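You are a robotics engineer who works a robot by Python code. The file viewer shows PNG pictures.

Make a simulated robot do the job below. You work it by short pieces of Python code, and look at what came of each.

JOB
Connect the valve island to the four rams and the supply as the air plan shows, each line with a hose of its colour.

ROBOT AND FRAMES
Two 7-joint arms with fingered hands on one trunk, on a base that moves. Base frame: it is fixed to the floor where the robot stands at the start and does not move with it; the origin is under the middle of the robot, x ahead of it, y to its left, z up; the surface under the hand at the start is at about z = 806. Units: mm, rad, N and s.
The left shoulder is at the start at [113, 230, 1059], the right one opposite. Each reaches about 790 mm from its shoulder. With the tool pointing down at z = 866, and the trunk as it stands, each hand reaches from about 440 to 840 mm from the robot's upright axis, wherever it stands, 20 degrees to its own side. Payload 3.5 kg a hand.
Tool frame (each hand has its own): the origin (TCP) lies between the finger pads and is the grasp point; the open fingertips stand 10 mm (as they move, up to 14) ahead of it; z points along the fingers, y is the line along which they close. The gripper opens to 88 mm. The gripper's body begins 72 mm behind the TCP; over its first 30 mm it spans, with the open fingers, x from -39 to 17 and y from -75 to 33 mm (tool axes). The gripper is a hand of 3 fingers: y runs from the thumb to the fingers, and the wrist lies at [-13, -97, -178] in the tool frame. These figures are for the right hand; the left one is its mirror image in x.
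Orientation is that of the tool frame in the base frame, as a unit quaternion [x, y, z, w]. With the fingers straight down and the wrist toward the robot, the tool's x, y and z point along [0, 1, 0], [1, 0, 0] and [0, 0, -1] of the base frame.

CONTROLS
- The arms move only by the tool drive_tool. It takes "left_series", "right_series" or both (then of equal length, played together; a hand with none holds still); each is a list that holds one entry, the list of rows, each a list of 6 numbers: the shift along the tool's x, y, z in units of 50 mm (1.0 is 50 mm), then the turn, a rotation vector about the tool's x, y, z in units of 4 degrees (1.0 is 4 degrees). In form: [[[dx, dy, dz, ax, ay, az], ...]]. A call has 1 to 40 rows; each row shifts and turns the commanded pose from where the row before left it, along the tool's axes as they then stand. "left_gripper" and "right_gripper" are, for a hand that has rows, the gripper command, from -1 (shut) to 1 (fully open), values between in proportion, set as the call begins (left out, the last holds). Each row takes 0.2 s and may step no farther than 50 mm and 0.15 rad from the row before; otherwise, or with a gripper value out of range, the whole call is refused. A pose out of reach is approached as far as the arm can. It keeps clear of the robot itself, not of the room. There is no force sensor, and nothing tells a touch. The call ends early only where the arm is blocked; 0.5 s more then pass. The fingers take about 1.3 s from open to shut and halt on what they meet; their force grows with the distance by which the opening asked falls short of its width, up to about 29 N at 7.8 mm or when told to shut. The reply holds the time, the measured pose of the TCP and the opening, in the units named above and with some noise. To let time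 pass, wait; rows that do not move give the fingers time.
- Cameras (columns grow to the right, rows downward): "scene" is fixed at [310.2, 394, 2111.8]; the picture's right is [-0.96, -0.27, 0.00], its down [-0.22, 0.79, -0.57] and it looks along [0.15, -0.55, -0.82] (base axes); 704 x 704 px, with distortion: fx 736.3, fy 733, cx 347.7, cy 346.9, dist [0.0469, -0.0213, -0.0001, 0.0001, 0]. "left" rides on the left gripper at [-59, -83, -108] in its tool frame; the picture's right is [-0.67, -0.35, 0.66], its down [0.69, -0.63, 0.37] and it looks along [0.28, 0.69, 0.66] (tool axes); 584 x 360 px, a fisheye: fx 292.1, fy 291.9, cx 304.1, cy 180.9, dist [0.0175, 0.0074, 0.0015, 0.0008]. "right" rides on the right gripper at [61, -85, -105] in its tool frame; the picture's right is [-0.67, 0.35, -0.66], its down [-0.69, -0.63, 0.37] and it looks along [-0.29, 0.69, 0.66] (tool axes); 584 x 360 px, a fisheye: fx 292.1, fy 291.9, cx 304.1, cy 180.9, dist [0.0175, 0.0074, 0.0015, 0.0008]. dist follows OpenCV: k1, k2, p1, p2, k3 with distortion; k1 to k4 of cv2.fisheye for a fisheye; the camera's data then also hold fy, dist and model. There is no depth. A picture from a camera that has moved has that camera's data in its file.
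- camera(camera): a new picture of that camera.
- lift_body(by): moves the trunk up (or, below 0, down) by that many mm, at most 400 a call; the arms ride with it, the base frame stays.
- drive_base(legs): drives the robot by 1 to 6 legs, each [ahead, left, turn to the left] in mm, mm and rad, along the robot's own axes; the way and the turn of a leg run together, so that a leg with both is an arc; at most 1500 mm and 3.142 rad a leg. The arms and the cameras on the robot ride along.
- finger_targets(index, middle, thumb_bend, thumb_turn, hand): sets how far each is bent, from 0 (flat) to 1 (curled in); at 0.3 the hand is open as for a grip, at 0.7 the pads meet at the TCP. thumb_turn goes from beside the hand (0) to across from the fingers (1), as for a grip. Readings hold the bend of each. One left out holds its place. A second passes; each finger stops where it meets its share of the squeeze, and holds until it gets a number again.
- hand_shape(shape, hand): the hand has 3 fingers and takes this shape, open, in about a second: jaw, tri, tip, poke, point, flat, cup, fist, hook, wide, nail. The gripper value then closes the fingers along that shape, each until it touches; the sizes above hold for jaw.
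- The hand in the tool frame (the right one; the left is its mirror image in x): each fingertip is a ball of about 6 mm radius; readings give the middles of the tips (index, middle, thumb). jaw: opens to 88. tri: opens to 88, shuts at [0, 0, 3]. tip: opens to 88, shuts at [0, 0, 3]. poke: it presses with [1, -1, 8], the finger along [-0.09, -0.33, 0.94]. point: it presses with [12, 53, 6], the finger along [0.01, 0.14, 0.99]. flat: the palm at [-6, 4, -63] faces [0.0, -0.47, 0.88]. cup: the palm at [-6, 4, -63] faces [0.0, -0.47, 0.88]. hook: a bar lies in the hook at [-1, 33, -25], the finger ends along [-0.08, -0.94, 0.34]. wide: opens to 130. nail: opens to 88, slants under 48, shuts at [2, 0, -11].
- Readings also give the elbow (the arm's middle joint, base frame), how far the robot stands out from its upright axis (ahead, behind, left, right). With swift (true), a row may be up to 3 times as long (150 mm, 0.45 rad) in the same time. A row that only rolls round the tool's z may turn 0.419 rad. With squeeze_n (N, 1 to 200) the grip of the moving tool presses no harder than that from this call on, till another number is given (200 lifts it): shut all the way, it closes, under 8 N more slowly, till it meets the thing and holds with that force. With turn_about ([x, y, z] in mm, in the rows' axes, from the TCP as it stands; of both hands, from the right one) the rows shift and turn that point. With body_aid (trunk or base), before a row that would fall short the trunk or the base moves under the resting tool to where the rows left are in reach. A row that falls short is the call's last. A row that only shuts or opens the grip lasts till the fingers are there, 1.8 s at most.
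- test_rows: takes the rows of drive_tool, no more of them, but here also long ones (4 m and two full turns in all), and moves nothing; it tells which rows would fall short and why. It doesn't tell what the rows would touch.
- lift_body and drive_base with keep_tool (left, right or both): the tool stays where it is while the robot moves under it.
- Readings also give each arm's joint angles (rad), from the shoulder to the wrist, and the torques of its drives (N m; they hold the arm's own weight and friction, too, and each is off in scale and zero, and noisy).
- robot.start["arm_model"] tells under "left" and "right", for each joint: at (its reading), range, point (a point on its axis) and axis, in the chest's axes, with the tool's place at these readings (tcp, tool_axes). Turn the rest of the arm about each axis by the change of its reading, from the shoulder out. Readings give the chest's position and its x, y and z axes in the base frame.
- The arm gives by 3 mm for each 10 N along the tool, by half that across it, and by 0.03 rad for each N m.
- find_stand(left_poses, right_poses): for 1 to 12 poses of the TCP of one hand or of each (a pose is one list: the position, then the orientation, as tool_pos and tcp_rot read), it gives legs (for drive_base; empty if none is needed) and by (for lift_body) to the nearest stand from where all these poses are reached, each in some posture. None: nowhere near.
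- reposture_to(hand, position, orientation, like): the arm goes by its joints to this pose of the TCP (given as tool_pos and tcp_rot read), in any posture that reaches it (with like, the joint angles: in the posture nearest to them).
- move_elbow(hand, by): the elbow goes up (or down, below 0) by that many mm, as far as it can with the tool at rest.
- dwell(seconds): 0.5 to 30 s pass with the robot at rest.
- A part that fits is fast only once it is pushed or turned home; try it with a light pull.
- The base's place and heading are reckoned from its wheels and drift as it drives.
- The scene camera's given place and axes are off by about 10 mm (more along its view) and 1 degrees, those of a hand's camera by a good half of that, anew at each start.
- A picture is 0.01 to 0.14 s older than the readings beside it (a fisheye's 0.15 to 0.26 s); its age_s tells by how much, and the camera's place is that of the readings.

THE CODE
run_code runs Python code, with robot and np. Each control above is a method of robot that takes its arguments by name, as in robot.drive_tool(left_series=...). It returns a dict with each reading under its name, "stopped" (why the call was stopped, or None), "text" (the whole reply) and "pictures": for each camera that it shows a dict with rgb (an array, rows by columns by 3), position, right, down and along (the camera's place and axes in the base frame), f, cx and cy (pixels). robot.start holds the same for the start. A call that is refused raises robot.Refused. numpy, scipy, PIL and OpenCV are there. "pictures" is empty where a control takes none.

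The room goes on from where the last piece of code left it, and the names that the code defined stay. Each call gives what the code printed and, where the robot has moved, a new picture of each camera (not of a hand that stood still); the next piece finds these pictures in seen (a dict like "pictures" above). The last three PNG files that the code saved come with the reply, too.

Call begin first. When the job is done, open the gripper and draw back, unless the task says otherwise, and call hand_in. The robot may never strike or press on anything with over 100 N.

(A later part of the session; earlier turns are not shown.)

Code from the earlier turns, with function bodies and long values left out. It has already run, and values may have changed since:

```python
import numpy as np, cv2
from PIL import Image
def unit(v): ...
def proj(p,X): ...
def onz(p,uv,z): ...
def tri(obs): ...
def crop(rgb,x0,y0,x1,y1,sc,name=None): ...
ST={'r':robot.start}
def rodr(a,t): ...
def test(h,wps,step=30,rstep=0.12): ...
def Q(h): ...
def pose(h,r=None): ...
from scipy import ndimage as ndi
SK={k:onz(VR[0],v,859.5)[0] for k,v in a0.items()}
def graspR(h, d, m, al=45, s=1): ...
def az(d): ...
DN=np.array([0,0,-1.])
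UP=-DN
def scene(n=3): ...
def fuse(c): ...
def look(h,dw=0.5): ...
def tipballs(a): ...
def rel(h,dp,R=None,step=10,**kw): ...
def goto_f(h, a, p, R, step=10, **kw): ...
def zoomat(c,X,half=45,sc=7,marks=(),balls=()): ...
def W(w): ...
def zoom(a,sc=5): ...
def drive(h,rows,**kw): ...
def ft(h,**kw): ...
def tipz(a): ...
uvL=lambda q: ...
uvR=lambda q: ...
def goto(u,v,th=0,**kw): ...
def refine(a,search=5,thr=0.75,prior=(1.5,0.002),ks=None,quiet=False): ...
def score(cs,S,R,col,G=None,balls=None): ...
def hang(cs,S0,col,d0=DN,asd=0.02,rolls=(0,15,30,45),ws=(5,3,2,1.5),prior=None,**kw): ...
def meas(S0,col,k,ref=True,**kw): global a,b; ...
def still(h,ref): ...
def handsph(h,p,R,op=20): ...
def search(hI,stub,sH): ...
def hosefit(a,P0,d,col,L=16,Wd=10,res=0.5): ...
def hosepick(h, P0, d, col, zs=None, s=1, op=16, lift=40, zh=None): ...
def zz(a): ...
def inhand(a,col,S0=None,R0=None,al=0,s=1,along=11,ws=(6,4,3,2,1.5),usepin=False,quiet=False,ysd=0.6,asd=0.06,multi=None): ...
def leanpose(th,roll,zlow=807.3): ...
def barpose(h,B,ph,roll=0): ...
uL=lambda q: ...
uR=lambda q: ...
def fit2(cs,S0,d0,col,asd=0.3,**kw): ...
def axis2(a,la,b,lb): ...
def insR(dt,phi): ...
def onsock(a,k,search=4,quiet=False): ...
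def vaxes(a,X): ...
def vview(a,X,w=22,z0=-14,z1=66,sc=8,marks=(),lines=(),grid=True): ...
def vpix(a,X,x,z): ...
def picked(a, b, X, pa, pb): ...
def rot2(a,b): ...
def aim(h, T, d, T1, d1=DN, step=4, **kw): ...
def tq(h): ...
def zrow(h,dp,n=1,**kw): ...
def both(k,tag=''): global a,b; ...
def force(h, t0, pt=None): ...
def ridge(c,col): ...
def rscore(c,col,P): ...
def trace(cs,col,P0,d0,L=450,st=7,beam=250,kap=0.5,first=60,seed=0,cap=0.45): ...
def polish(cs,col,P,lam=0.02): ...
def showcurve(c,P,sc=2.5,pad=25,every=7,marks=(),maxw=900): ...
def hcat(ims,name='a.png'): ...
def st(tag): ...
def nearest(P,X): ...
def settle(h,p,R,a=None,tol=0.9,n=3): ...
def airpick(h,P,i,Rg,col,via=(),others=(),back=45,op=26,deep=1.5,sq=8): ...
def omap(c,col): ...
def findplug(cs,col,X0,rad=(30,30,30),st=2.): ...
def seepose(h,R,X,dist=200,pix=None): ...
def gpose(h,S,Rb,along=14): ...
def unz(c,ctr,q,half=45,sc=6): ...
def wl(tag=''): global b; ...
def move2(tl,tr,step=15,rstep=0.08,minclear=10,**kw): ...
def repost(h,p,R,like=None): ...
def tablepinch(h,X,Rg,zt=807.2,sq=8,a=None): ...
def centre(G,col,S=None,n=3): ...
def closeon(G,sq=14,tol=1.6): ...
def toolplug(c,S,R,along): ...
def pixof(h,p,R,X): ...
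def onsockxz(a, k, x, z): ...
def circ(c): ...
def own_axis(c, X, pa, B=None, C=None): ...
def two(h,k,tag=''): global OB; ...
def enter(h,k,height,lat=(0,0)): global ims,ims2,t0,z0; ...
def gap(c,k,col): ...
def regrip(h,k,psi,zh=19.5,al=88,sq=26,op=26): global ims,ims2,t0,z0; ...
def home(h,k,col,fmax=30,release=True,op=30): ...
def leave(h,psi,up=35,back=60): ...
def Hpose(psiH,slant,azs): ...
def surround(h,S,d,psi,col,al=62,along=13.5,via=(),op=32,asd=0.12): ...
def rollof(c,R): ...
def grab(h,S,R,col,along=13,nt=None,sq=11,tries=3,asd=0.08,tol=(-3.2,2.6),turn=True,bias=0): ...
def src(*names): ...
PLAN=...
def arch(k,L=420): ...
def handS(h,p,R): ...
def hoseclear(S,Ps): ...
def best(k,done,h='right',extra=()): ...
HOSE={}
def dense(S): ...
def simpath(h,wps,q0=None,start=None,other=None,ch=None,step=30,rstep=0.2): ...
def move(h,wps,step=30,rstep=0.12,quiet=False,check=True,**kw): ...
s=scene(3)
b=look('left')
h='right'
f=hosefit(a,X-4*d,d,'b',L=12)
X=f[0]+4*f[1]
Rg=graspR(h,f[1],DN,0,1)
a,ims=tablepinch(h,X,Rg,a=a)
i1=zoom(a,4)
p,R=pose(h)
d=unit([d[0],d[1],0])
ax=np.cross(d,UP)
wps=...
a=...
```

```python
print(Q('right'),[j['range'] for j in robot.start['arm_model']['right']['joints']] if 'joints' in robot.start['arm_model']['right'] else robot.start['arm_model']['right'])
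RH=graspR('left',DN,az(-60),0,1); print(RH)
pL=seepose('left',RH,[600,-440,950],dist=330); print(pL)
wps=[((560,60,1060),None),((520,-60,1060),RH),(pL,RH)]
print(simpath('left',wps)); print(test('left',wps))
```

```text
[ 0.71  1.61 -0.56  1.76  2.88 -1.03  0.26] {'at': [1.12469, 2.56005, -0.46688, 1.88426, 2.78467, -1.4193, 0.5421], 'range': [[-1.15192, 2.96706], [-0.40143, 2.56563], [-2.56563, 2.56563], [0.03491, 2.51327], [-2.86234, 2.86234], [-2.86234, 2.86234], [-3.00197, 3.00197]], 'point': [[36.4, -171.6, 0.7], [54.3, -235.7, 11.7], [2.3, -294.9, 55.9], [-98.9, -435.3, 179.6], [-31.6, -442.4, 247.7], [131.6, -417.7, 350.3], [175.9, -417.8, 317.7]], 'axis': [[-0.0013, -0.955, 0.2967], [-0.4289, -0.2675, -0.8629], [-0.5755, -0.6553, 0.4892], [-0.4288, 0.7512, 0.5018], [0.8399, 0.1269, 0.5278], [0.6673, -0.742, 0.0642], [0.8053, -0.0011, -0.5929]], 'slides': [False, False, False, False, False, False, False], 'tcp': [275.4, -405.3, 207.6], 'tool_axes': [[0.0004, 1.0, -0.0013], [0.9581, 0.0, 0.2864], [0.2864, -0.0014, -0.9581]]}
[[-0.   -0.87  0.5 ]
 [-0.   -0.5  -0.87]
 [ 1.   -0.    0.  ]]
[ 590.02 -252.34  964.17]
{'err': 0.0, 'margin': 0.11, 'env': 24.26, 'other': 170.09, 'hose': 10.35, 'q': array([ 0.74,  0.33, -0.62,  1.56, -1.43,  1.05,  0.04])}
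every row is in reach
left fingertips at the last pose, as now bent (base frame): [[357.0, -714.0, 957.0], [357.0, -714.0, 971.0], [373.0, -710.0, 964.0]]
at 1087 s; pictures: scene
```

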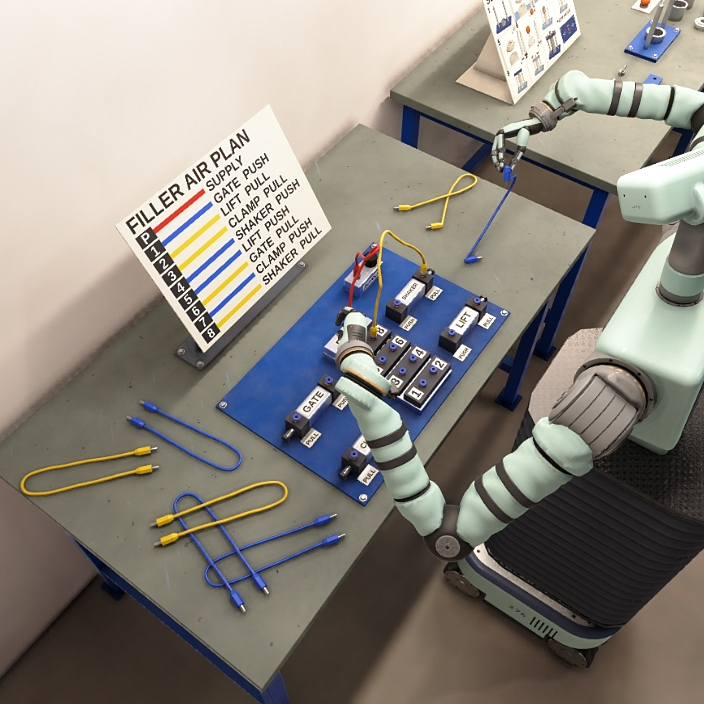

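```python
for azz in (100,80,60,40):
  for tilt in (55,75):
    d=az(azz); R1=rodr(np.cross(d,UP),np.radians(tilt))@graspR('right',d,DN,0,1)
    print(azz,tilt,simpath('right',[((570,-420,1130),R1),((550,-420,1220),R1)]))
```

```text
100 55 {'err': 0.0, 'margin': 0.11, 'env': 278.58, 'other': 375.58, 'hose': 219.02, 'q': array([ 0.52,  1.48,  0.24,  1.88,  2.56, -1.37,  1.13])}
100 75 {'err': 0.0, 'margin': 0.16, 'env': 244.17, 'other': 375.75, 'hose': 219.11, 'q': array([ 0.45,  1.17,  0.38,  1.9 ,  2.53, -1.38,  1.26])}
80 55 {'err': 0.17, 'margin': 0.1, 'env': 272.38, 'other': 375.66, 'hose': 215.62, 'q': array([-0.19,  1.71,  0.79,  2.09,  2.26, -0.94,  1.36])}
80 75 {'err': 0.0, 'margin': 0.17, 'env': 267.0, 'other': 375.9, 'hose': 212.74, 'q': array([-0.03,  1.45,  0.61,  2.15,  2.2 , -0.77,  1.36])}
60 55 {'err': 2.89, 'margin': 0.03, 'env': 266.13, 'other': 374.42, 'hose': 211.96, 'q': array([ 0.85,  2.42, -0.51,  2.35,  1.98, -0.33,  1.73])}
60 75 {'err': 74.39, 'margin': 0.03, 'env': 266.02, 'other': 373.8, 'hose': 212.18, 'q': array([-1.12,  1.67,  1.24,  2.33,  2.83,  0.18,  0.28])}
40 55 {'err': 121.46, 'margin': 0.03, 'env': 263.48, 'other': 375.36, 'hose': 210.35, 'q': array([ 0.59,  2.54, -0.58,  2.48,  2.83,  0.38,  0.59])}
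40 75 {'err': 104.53, 'margin': 0.03, 'env': 263.69, 'other': 373.8, 'hose': 210.58, 'q': array([-1.12,  1.83,  1.2 ,  2.48,  2.83,  0.97, -0.09])}
at 1087 s; pictures: none, as the robot has not moved
```

```python
d=az(100); R1=rodr(np.cross(d,UP),np.radians(60))@graspR('right',d,DN,0,1)
move('right',[((575,-415,1130),R1),((560,-400,1210),R1)],step=12,rstep=0.06)
RH=graspR('left',DN,az(-50),0,1); pL=np.array([520,-290,1030.])
wps=[((560,60,1060),None),((500,-80,1060),RH),(pL,RH)]; print(simpath('left',wps))
move('left',wps,step=30,grip=W(26),squeeze_n=200)
b=look('left',1.5); a=look('right'); s=scene(3)
hcat([b['rgb'],a['rgb']]); Image.fromarray(crop(s['rgb'],400,80,620,320,3.5)).save('b.png')
```

```text
right at [ 560.31 -399.76 1209.  ] err [ 0.31  0.24 -1.  ] rot 0.2 w 0.0 margin 0.01
{'err': 0.0, 'margin': 0.08, 'env': 56.34, 'other': 187.14, 'hose': 117.29, 'q': array([ 0.75,  0.37, -0.78,  2.01, -1.98,  0.62,  0.95])}
left at [ 519.05 -289.42 1028.4 ] err [-0.95  0.58 -1.6 ] rot 0.5 w 26.1 margin 0.49
at 1099 s; pictures: scene, right, left, a.png, b.png
```

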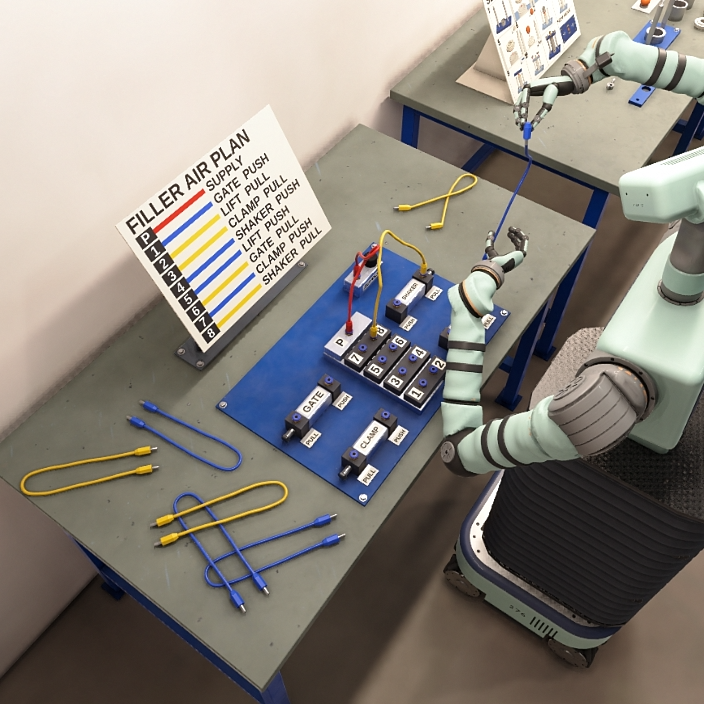

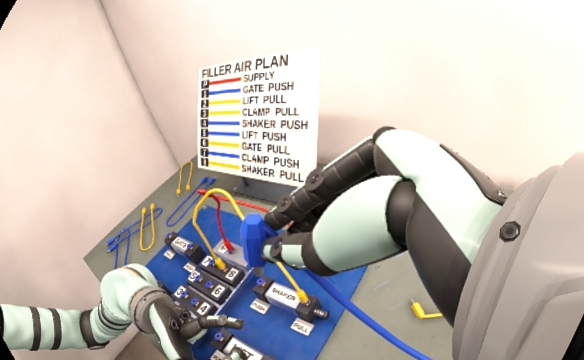

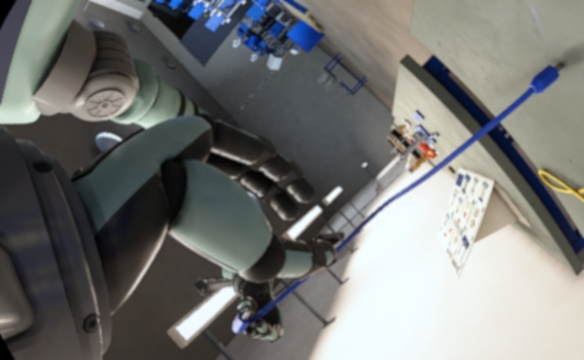

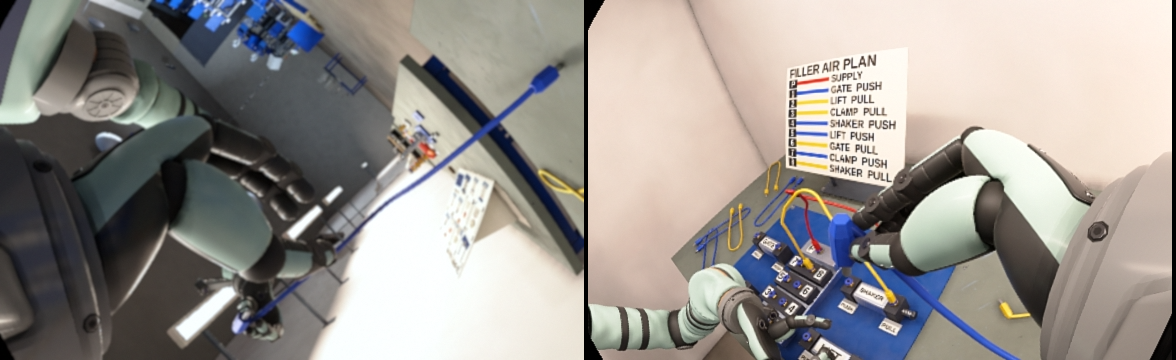

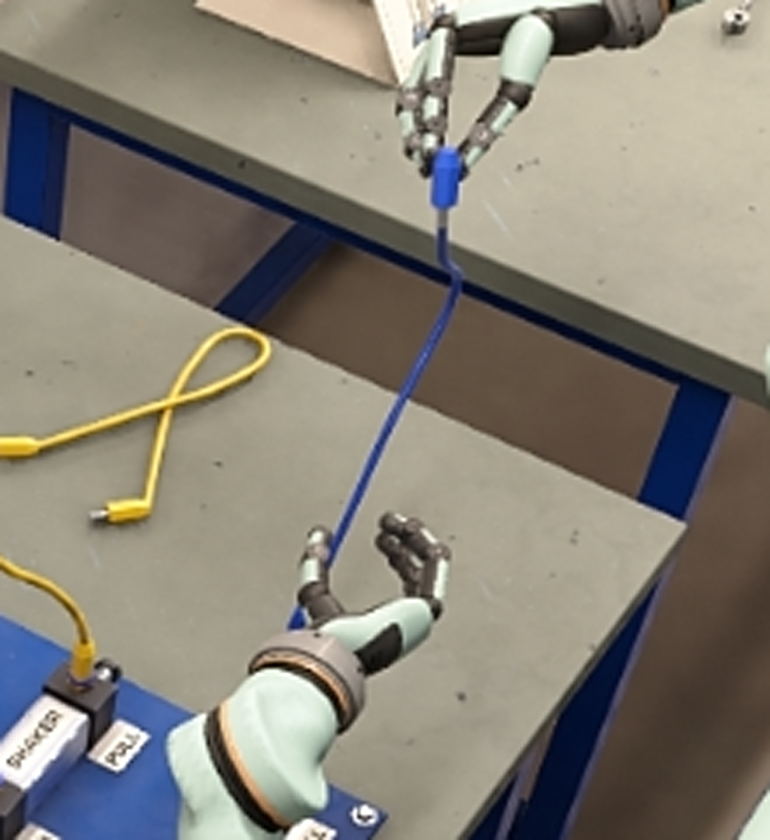

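```python
p,R=pose('right')
# plug B tail: along the left ray, nearest to the scene's line of the hose
X1,e1=tri([(b,np.array([375,212.])),(s,np.array([531,160.]))]); print(X1,e1)
P=trace([b,s],'b',X1,[0,0.5,-1],L=230,first=25); P=polish([b,s],'b',P); print(P[::3].round(0).tolist())
hcat([showcurve(b,P,maxw=700),showcurve(s,P,maxw=400)])
```

```text
[ 569.19 -510.77 1041.73] [0.1  0.15 0.27 0.14]
[[569.0, -507.0, 1041.0], [569.0, -496.0, 1023.0], [570.0, -487.0, 1004.0], [572.0, -479.0, 985.0], [573.0, -467.0, 968.0], [572.0, -450.0, 956.0], [570.0, -432.0, 946.0], [567.0, -413.0, 937.0], [564.0, -393.0, 932.0], [561.0, -372.0, 931.0], [557.0, -358.0, 944.0]]
at 1099 s; pictures: a.png
```

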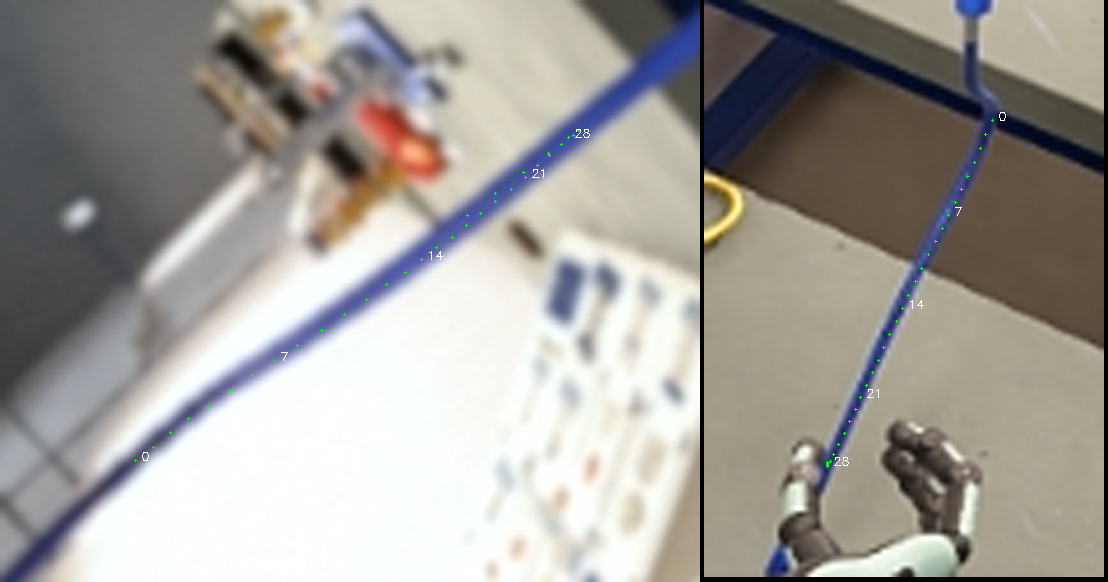

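```python
XB,e=tri([(b,np.array([533,89.])),(s,np.array([485,258.]))]); print(XB,e)
b0=b
rel('right',[0,60,50],step=8,quiet=True)
X1=X1+[0,60,50]; XB=XB+[0,60,50]; dB=unit(XB-X1); print(np.linalg.norm(XB-X1),dB)
Xp=XB-160*dB; RH=graspR('left',dB,az(-20),0,1); pL=Xp-70*RH[:,2]; print(Xp,pL)
wps=[((490,-350,1060),RH),(pL,RH)]; print(simpath('left',wps))
move('left',wps,step=25)
b=look('left',1.5); s=scene(3)
P=trace([b,s],'b',X1,dB,L=200,first=25); P=polish([b,s],'b',P); print(P[::3].round(0).tolist())
hcat([b['rgb'],showcurve(b,P,maxw=600),showcurve(s,P,maxw=400)])
```

```text
[ 568.27 -362.12  858.89] [0.08 0.11 0.36 0.21]
235.64100962632372 [-0.    0.63 -0.78]
[ 568.9  -403.05 1033.04] [ 501.54 -388.45 1045.26]
{'err': 74.46, 'margin': 0.03, 'env': 63.43, 'other': 83.34, 'hose': 144.04, 'q': array([ 2.19,  0.1 , -1.63,  1.82, -2.83,  1.24,  2.69])}
Traceback (most recent call last):
  File "code203", line 7, in <module>
    move('left',wps,step=25)
    ~~~~^^^^^^^^^^^^^^^^^^^^
Halt: test: left hand would fall short: row 4, 5, 6, 7, 8, 9, 10 (row 4: joint 5 at its end (1 is at the shoulder); short by 9.0 mm and 0.122 rad; another posture of the arm reaches the last pose; with body_aid the robot looks for a place from which the rows are in reach)
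left fingertips at the last pose, as now bent (base frame): [[228.0, -817.0, 1028.0], [225.0, -825.0, 1039.0], [246.0, -797.0, 1057.0]]
at 1102 s; pictures: scene, right
```

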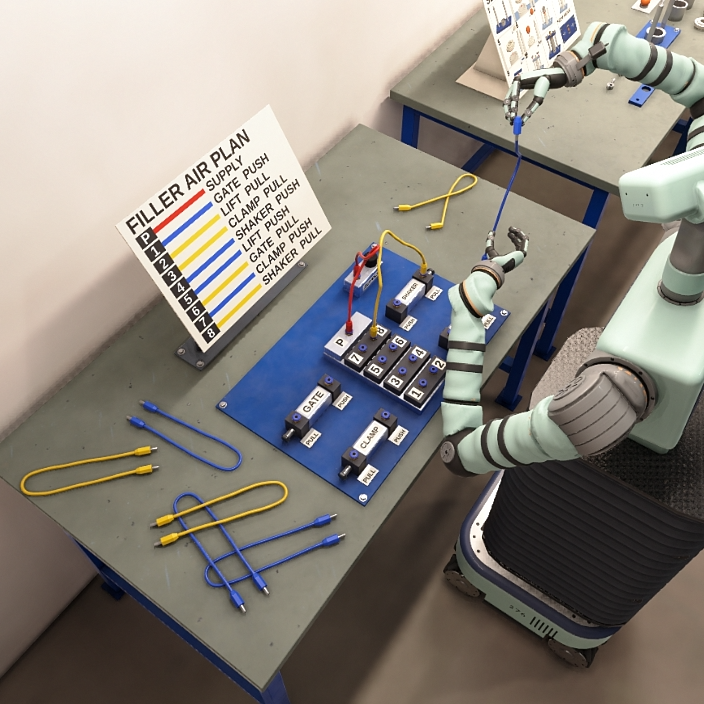

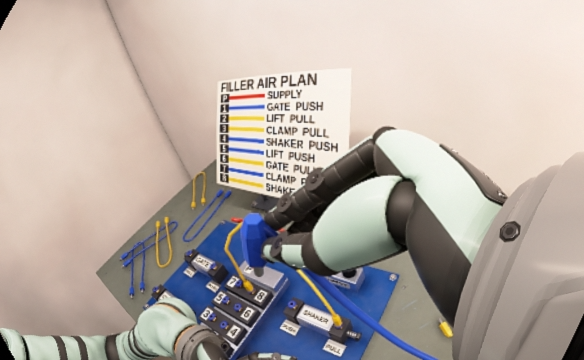

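```python
AR={k:arch(k,455) for k in PLAN}; HOSE['8']=AR['8']; HOSE['P']=AR['P']
for psi in (-35,-45,-55,-65,-75,-90):
    RH=graspR('left',dB,az(psi),0,1); print(psi,RH[:,2],simpath('left',[(Xp-70*RH[:,2],RH),(Xp,RH)]))
```

```text
-35 [ 0.88 -0.37 -0.3 ] {'err': 2.87, 'margin': 0.03, 'env': 63.28, 'other': 82.19, 'hose': 138.91, 'q': array([ 1.8 ,  0.19, -1.39,  1.6 , -2.61,  0.96,  2.11])}
-45 [ 0.79 -0.47 -0.39] {'err': 0.0, 'margin': 0.16, 'env': 63.56, 'other': 67.62, 'hose': 117.27, 'q': array([ 1.63,  0.19, -1.2 ,  1.56, -2.41,  0.98,  1.71])}
-55 [ 0.67 -0.58 -0.47] {'err': 0.0, 'margin': 0.45, 'env': 64.08, 'other': 59.01, 'hose': 93.79, 'q': array([ 1.58,  0.19, -1.11,  1.47, -2.1 ,  0.98,  1.37])}
-65 [ 0.51 -0.66 -0.54] {'err': 0.0, 'margin': 0.53, 'env': 64.82, 'other': 55.07, 'hose': 70.11, 'q': array([ 1.55,  0.15, -1.03,  1.32, -1.82,  1.08,  0.99])}
-75 [ 0.32 -0.73 -0.6 ] {'err': 0.0, 'margin': 0.5, 'env': 65.73, 'other': 54.95, 'hose': 50.07, 'q': array([ 1.57,  0.09, -0.98,  1.09, -1.59,  1.28,  0.61])}
-90 [-0.   -0.78 -0.63] {'err': 2.28, 'margin': 0.16, 'env': 63.48, 'other': 73.35, 'hose': 11.71, 'q': array([ 1.82, -0.21, -1.09,  0.19, -1.33,  1.93, -0.19])}
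at 1102 s; pictures: none, as the robot has not moved
```

```python
RH=graspR('left',dB,az(-48),0,1); pL=Xp-70*RH[:,2]
b1=look('left')
move('left',[(pL,RH)],step=25)
b=look('left',1.5); s=scene(3)
P=trace([b,b1,s],'b',X1,dB,L=200,first=25); P=polish([b,b1,s],'b',P); print(P[::3].round(0).tolist())
hcat([showcurve(b1,P,maxw=500),showcurve(b,P,maxw=600),showcurve(s,P,maxw=300)])
```

```text
left at [ 516.47 -368.01 1062.2 ] err [ 0.53 -0.33  0.13] rot 0.5 w 26.1 margin 0.27
[[576.0, -447.0, 1095.0], [574.0, -439.0, 1076.0], [573.0, -430.0, 1057.0], [572.0, -419.0, 1039.0], [570.0, -404.0, 1025.0], [567.0, -389.0, 1010.0], [566.0, -379.0, 992.0], [564.0, -370.0, 973.0], [562.0, -360.0, 955.0], [561.0, -351.0, 936.0]]
at 1107 s; pictures: scene, left, a.png
```

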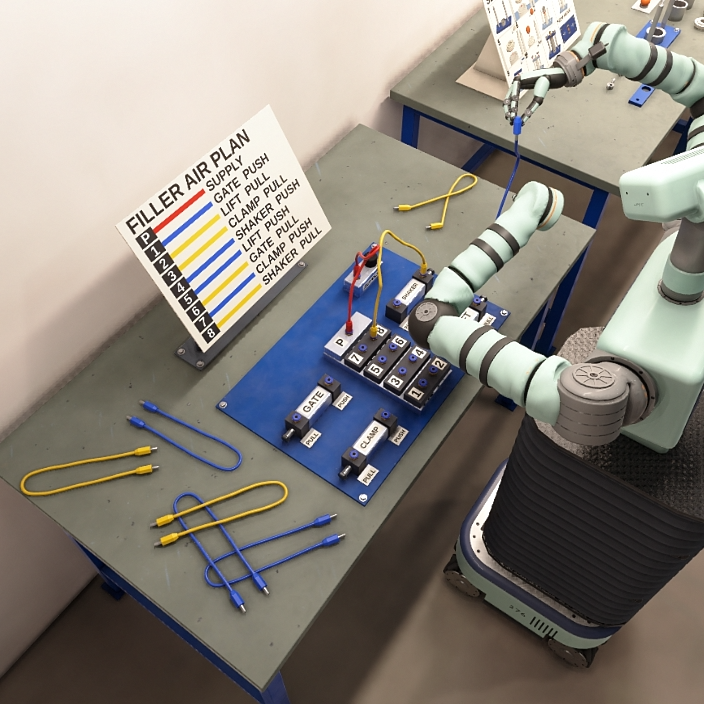

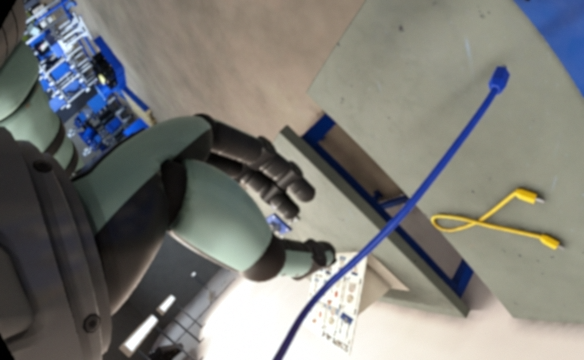

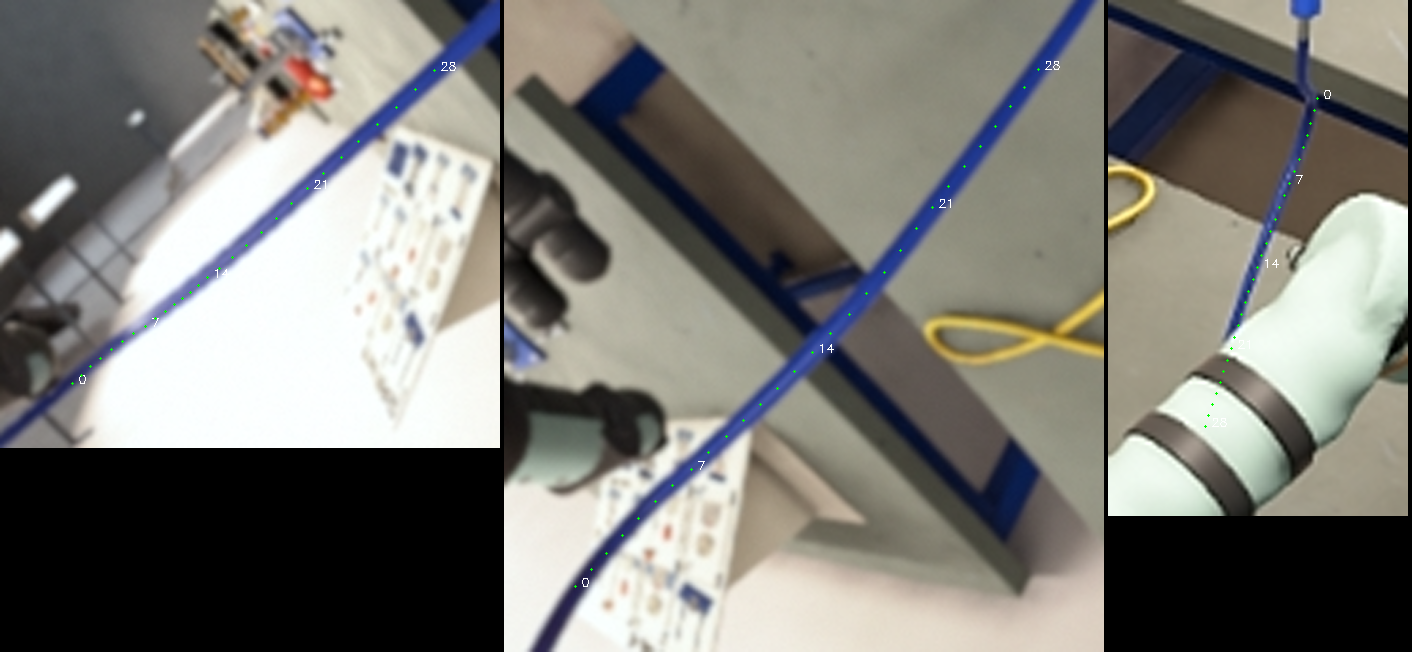

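```python
i=10; Xp=P[i]; dP=unit(P[i+4]-P[i-4]); RH=graspR('left',dP,az(-48),0,1); print(Xp,dP)
goto_f('left',b,Xp-25*RH[:,2],RH,step=15,quiet=True); b2=look('left',1.0)
P2=polish([b,b2,b1],'b',P[2:20]); P2=polish([b,b2,b1],'b',P2); print(P2[i-2]-Xp,P2[::3].round(0).tolist())
hcat([showcurve(b1,P2,maxw=400),showcurve(b,P2,maxw=500),showcurve(b2,P2,maxw=600)])
```

```text
[ 571.73 -414.09 1033.92] [-0.09  0.66 -0.74]
[-0.42 -0.41 -0.37] [[574.0, -441.0, 1083.0], [572.0, -432.0, 1064.0], [573.0, -424.0, 1044.0], [570.0, -409.0, 1029.0], [567.0, -394.0, 1015.0], [566.0, -382.0, 999.0]]
at 1109 s; pictures: scene, left, a.png
```

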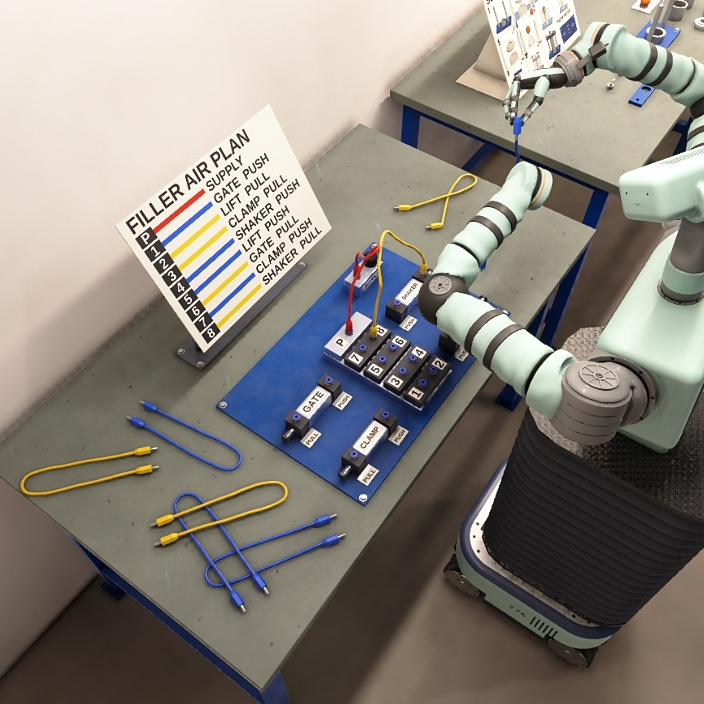

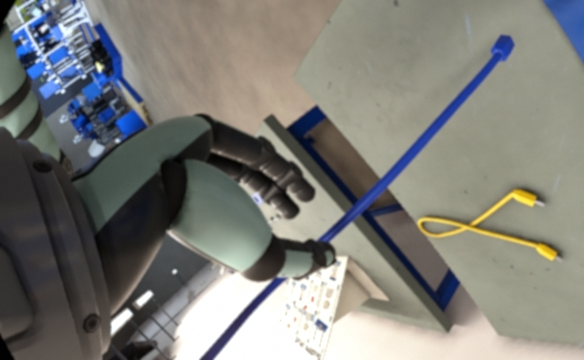

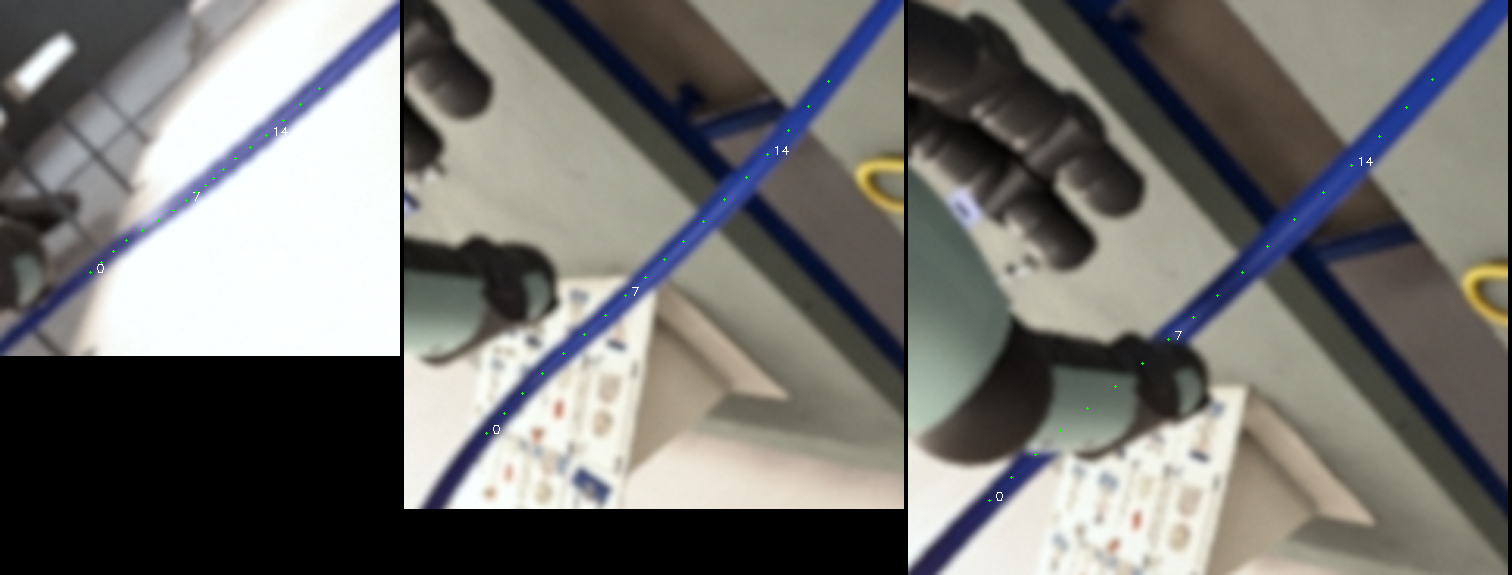

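```python
Xp=P2[i-2]; pg=Xp-RH@[0,0,1.5]
goto_f('left',b2,pg-3*RH[:,2],RH,step=8,quiet=True); b=settle('left',pg,RH); i1=zoom(b,4)
drive('left',[[0]*6],grip=-1,squeeze_n=8); b=look('left',1.0); print(b['tips'].ravel()); hcat([i1,zoom(b,4)])
```

```text
[-7.8  2.6  4.2  9.   2.3  4.6  0.  -8.8  2.7]
at 1117 s; pictures: scene, left, a.png
```

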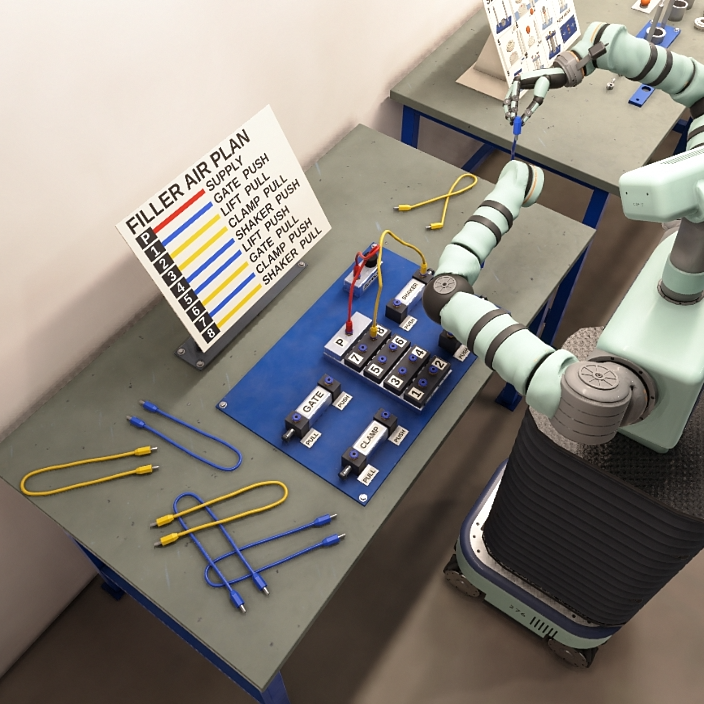

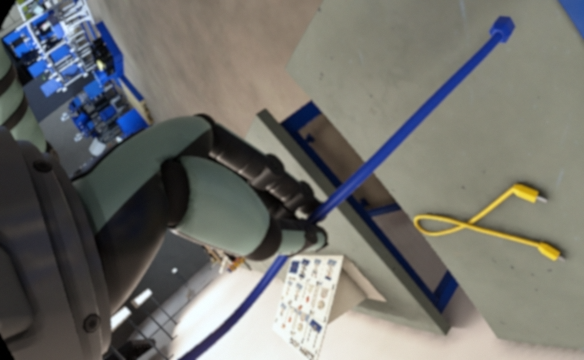

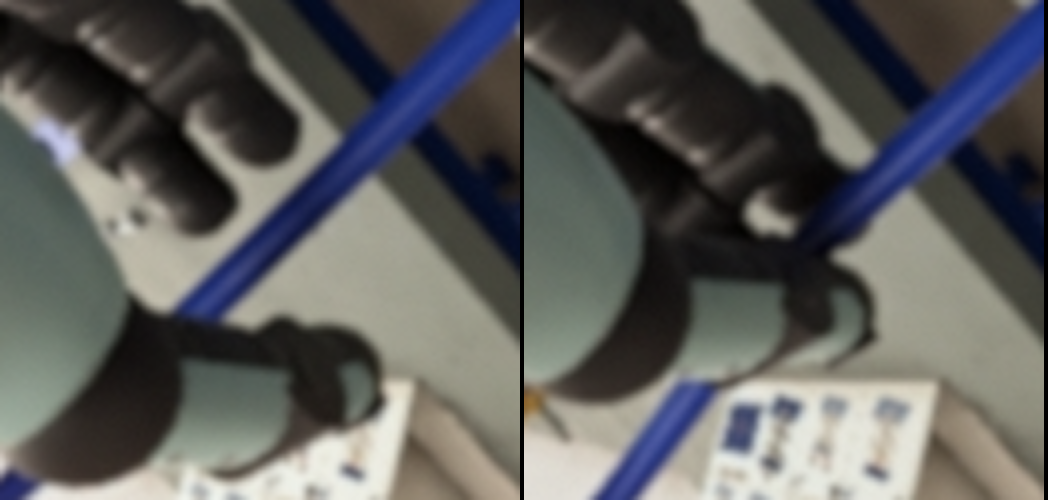

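```python
def hoseintool(c,col,y,xs):
    out=[]
    for x in xs:
        zs=np.arange(-18,18,0.25); Pq=c['fp']+np.c_[np.full(len(zs),x),np.full(len(zs),y),zs]@c['fR'].T
        v=ndi.map_coordinates(omap(c,col),proj(c,Pq)[:,::-1].T,order=1); w=np.clip(v-0.6*v.max(),0,None); out.append((x,round(float((w*zs).sum()/w.sum()),1),round(float(v.max()),2)))
    return out
print(hoseintool(b,'b',-3,(-45,-35,-25,-18,-12)), ST['r']['left_grip_width'])
b=look('left',2.0); print(b['tips'].ravel())
Image.fromarray(zoomat(b,b['fp'],45,9,balls=tipballs(b))).save('a.png')
```

```text
[(-45, -0.5, 0.95), (-35, -0.6, 0.92), (-25, 3.7, 0.88), (-18, -0.6, 0.78), (-12, -1.2, 0.68)] 0.0
[-7.8  2.6  4.2  9.   2.3  4.6  0.  -8.8  2.7]
Traceback (most recent call last):
  File "code208", line 9, in <module>
    Image.fromarray(zoomat(b,b['fp'],45,9,balls=tipballs(b))).save('a.png')
                    ~~~~~~^^^^^^^^^^^^^^^^^^^^^^^^^^^^^^^^^^
  File "code35", line 7, in zoomat
    for B in balls: cv2.circle(im,T(proj(c,B)[0]),int(sc*5.5*c['f']/np.linalg.norm(B-c['position'])),(0,255,0),1)
                                    ~~~~^^^^^
ValueError: setting an array element with a sequence. The requested array has an inhomogeneous shape after 1 dimensions. The detected shape was (2,) + inhomogeneous part.
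at 1119 s; pictures: scene
```

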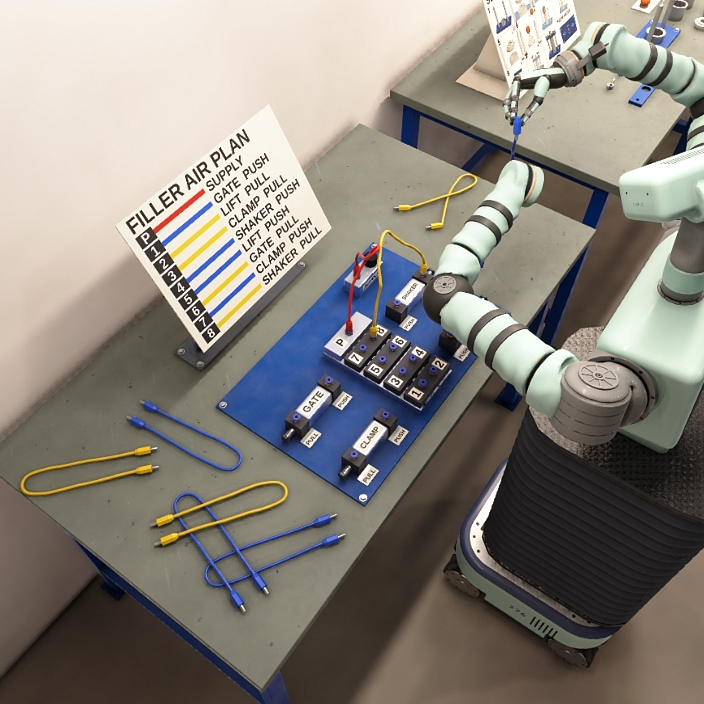

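```python
src('move2')
def Rtilt(azz,tilt): d=az(azz); return rodr(np.cross(d,UP),np.radians(tilt))@graspR('right',d,DN,0,1)
RL=pose('left')[1]
print(simpath('right',[((565,-440,1270),Rtilt(95,80)),((565,-445,1120),Rtilt(90,85))]))
print(test('right',[((565,-440,1270),Rtilt(95,80)),((565,-445,1120),Rtilt(90,85))]))
for psi in (-48,-60,-75):
    RL2=graspR('left',dP,az(psi),0,1)
    print(simpath('left',[((560,-300,1090),RL2),((550,-200,1170),RL2)]))
```

```text
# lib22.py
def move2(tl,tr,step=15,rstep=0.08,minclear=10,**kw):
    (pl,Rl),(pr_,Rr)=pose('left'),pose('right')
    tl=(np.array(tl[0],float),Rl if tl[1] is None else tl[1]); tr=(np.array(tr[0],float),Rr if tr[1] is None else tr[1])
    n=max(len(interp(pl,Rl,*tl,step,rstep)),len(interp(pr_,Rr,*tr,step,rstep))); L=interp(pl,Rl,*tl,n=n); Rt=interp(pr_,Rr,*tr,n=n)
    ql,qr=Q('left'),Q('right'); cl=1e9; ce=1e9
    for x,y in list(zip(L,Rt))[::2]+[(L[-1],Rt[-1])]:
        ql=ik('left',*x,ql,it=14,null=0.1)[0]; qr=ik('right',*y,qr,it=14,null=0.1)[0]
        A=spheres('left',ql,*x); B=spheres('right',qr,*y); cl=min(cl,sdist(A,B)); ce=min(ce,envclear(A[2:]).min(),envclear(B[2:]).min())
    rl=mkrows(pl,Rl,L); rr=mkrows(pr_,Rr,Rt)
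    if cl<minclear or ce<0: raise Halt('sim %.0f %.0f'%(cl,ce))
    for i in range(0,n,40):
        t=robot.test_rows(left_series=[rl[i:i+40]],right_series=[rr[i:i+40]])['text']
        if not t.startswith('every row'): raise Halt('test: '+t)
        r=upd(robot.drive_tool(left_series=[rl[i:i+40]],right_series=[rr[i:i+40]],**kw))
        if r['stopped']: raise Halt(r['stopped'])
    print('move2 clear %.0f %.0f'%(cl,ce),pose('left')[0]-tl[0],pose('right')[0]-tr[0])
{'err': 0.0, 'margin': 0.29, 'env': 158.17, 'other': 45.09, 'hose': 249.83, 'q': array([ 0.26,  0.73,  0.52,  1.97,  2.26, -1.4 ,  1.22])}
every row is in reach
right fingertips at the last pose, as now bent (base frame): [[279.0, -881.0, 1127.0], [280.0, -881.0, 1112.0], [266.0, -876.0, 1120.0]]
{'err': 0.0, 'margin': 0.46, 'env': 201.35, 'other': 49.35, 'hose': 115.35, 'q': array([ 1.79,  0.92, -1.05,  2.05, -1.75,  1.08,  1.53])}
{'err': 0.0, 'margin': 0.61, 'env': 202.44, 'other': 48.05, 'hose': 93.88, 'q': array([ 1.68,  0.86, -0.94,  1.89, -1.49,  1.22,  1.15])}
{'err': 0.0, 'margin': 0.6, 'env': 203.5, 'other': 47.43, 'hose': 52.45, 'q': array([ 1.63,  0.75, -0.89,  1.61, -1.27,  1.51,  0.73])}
at 1119 s; pictures: scene
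```

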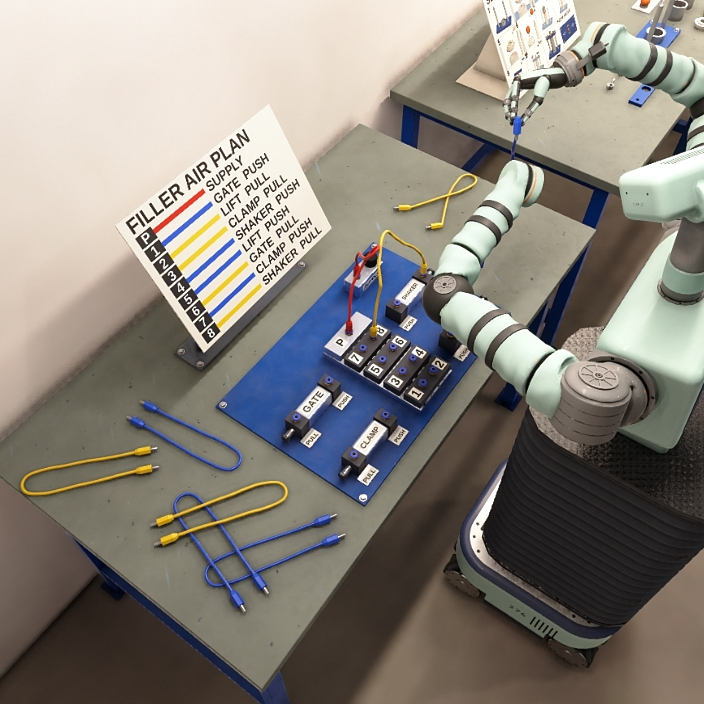

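```python
move('right',[((565,-440,1270),Rtilt(95,75))],step=10,rstep=0.05,quiet=True)
RL2=graspR('left',dP,az(-55),0,1)
move('left',[((560,-310,1090),RL2),((550,-215,1190),RL2)],step=10,rstep=0.05,quiet=True)
move('right',[((565,-450,1190),Rtilt(90,85))],step=10,rstep=0.05,quiet=True)
b=look('left',1.0); a=look('right'); print(b['tips'].ravel(),a['tips'].ravel(),hoseintool(b,'b',-3,(-35,-18,-12)))
s=scene(3); hcat([b['rgb'],a['rgb']]); Image.fromarray(crop(s['rgb'],380,80,620,320,3.5)).save('b.png')
```

```text
[-7.8  2.6  4.2  9.1  2.2  4.8  0.1 -8.   3.7] [ 7.2  2.5  3.5 -7.2 -0.3  2.6 -1.3 -7.4  3.3] [(-35, 1.3, 0.84), (-18, 0.2, 0.73), (-12, -1.1, 0.68)]
at 1132 s; pictures: scene, right, left, a.png, b.png
```

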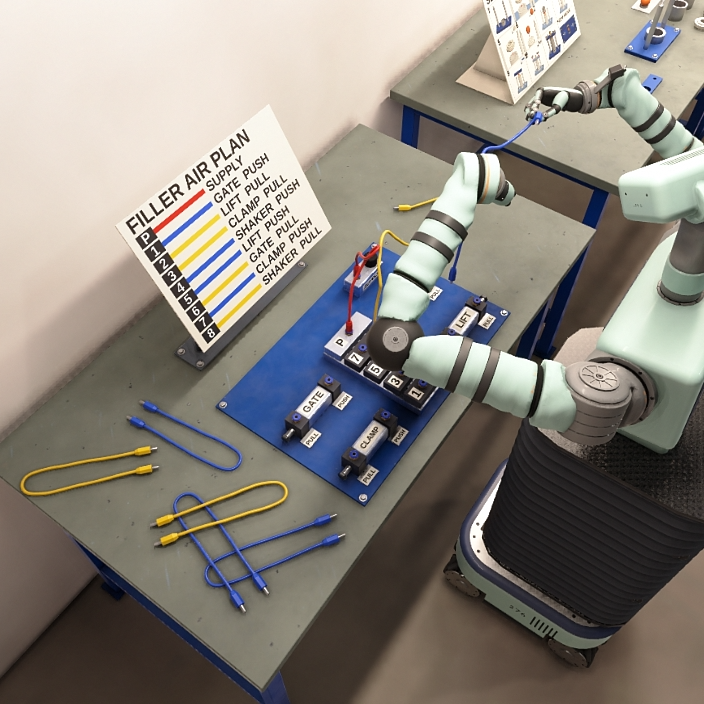

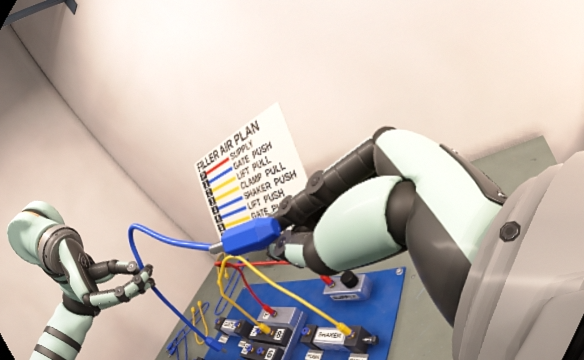

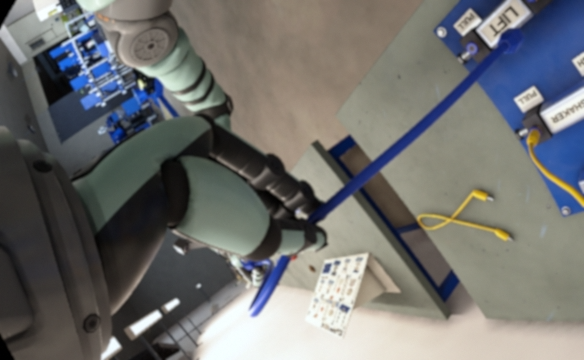

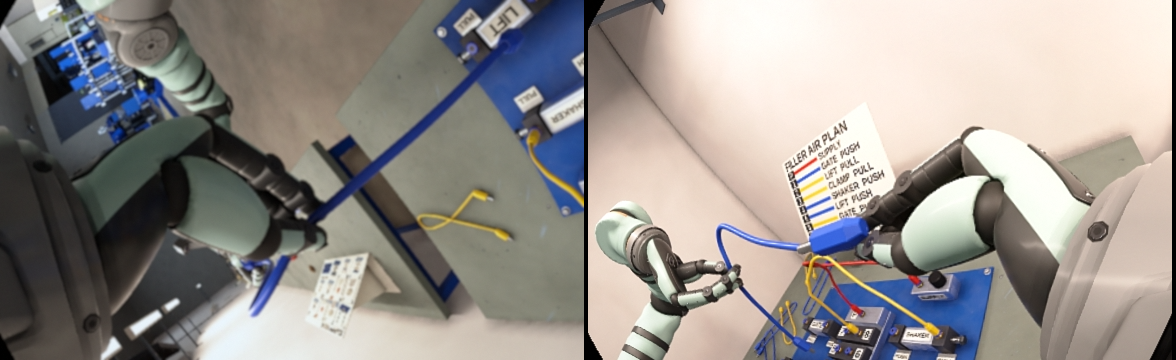

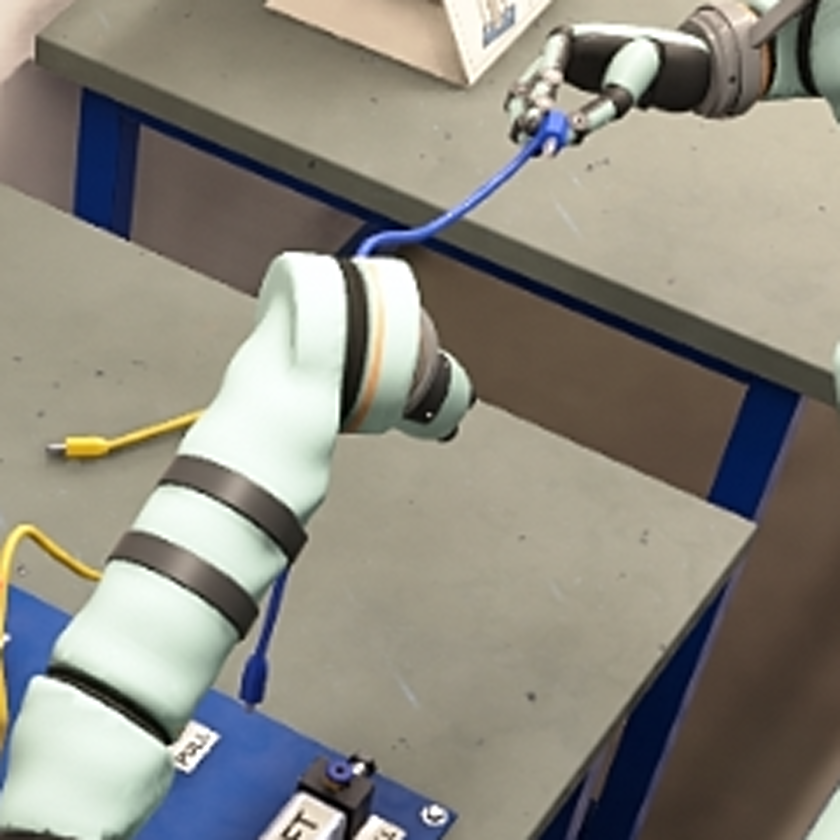

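```python
R2=Rtilt(90,85); wps=[((565,-440,1120),R2),((565,-410,1060),R2)]; print(simpath('right',wps))
move('right',wps,step=10,quiet=True); a=look('right'); i1=a['rgb']
drive('right',[[0]*6]*3,grip=W(50),squeeze_n=200)
move('right',[((565,-450,1055),None),((565,-520,1070),None)],step=10,quiet=True)
a=look('right',2.5); b=look('left'); print(b['tips'].ravel()); hcat([i1,a['rgb']])
```

```text
{'err': 0.0, 'margin': 0.47, 'env': 137.79, 'other': 197.08, 'hose': 196.67, 'q': array([ 0.15,  0.66,  0.38,  2.01,  2.17, -1.25,  1.04])}
[-7.8  2.6  4.2  9.3  2.4  3.8  0.1 -8.   3.7]
at 1145 s; pictures: scene, right, a.png
```

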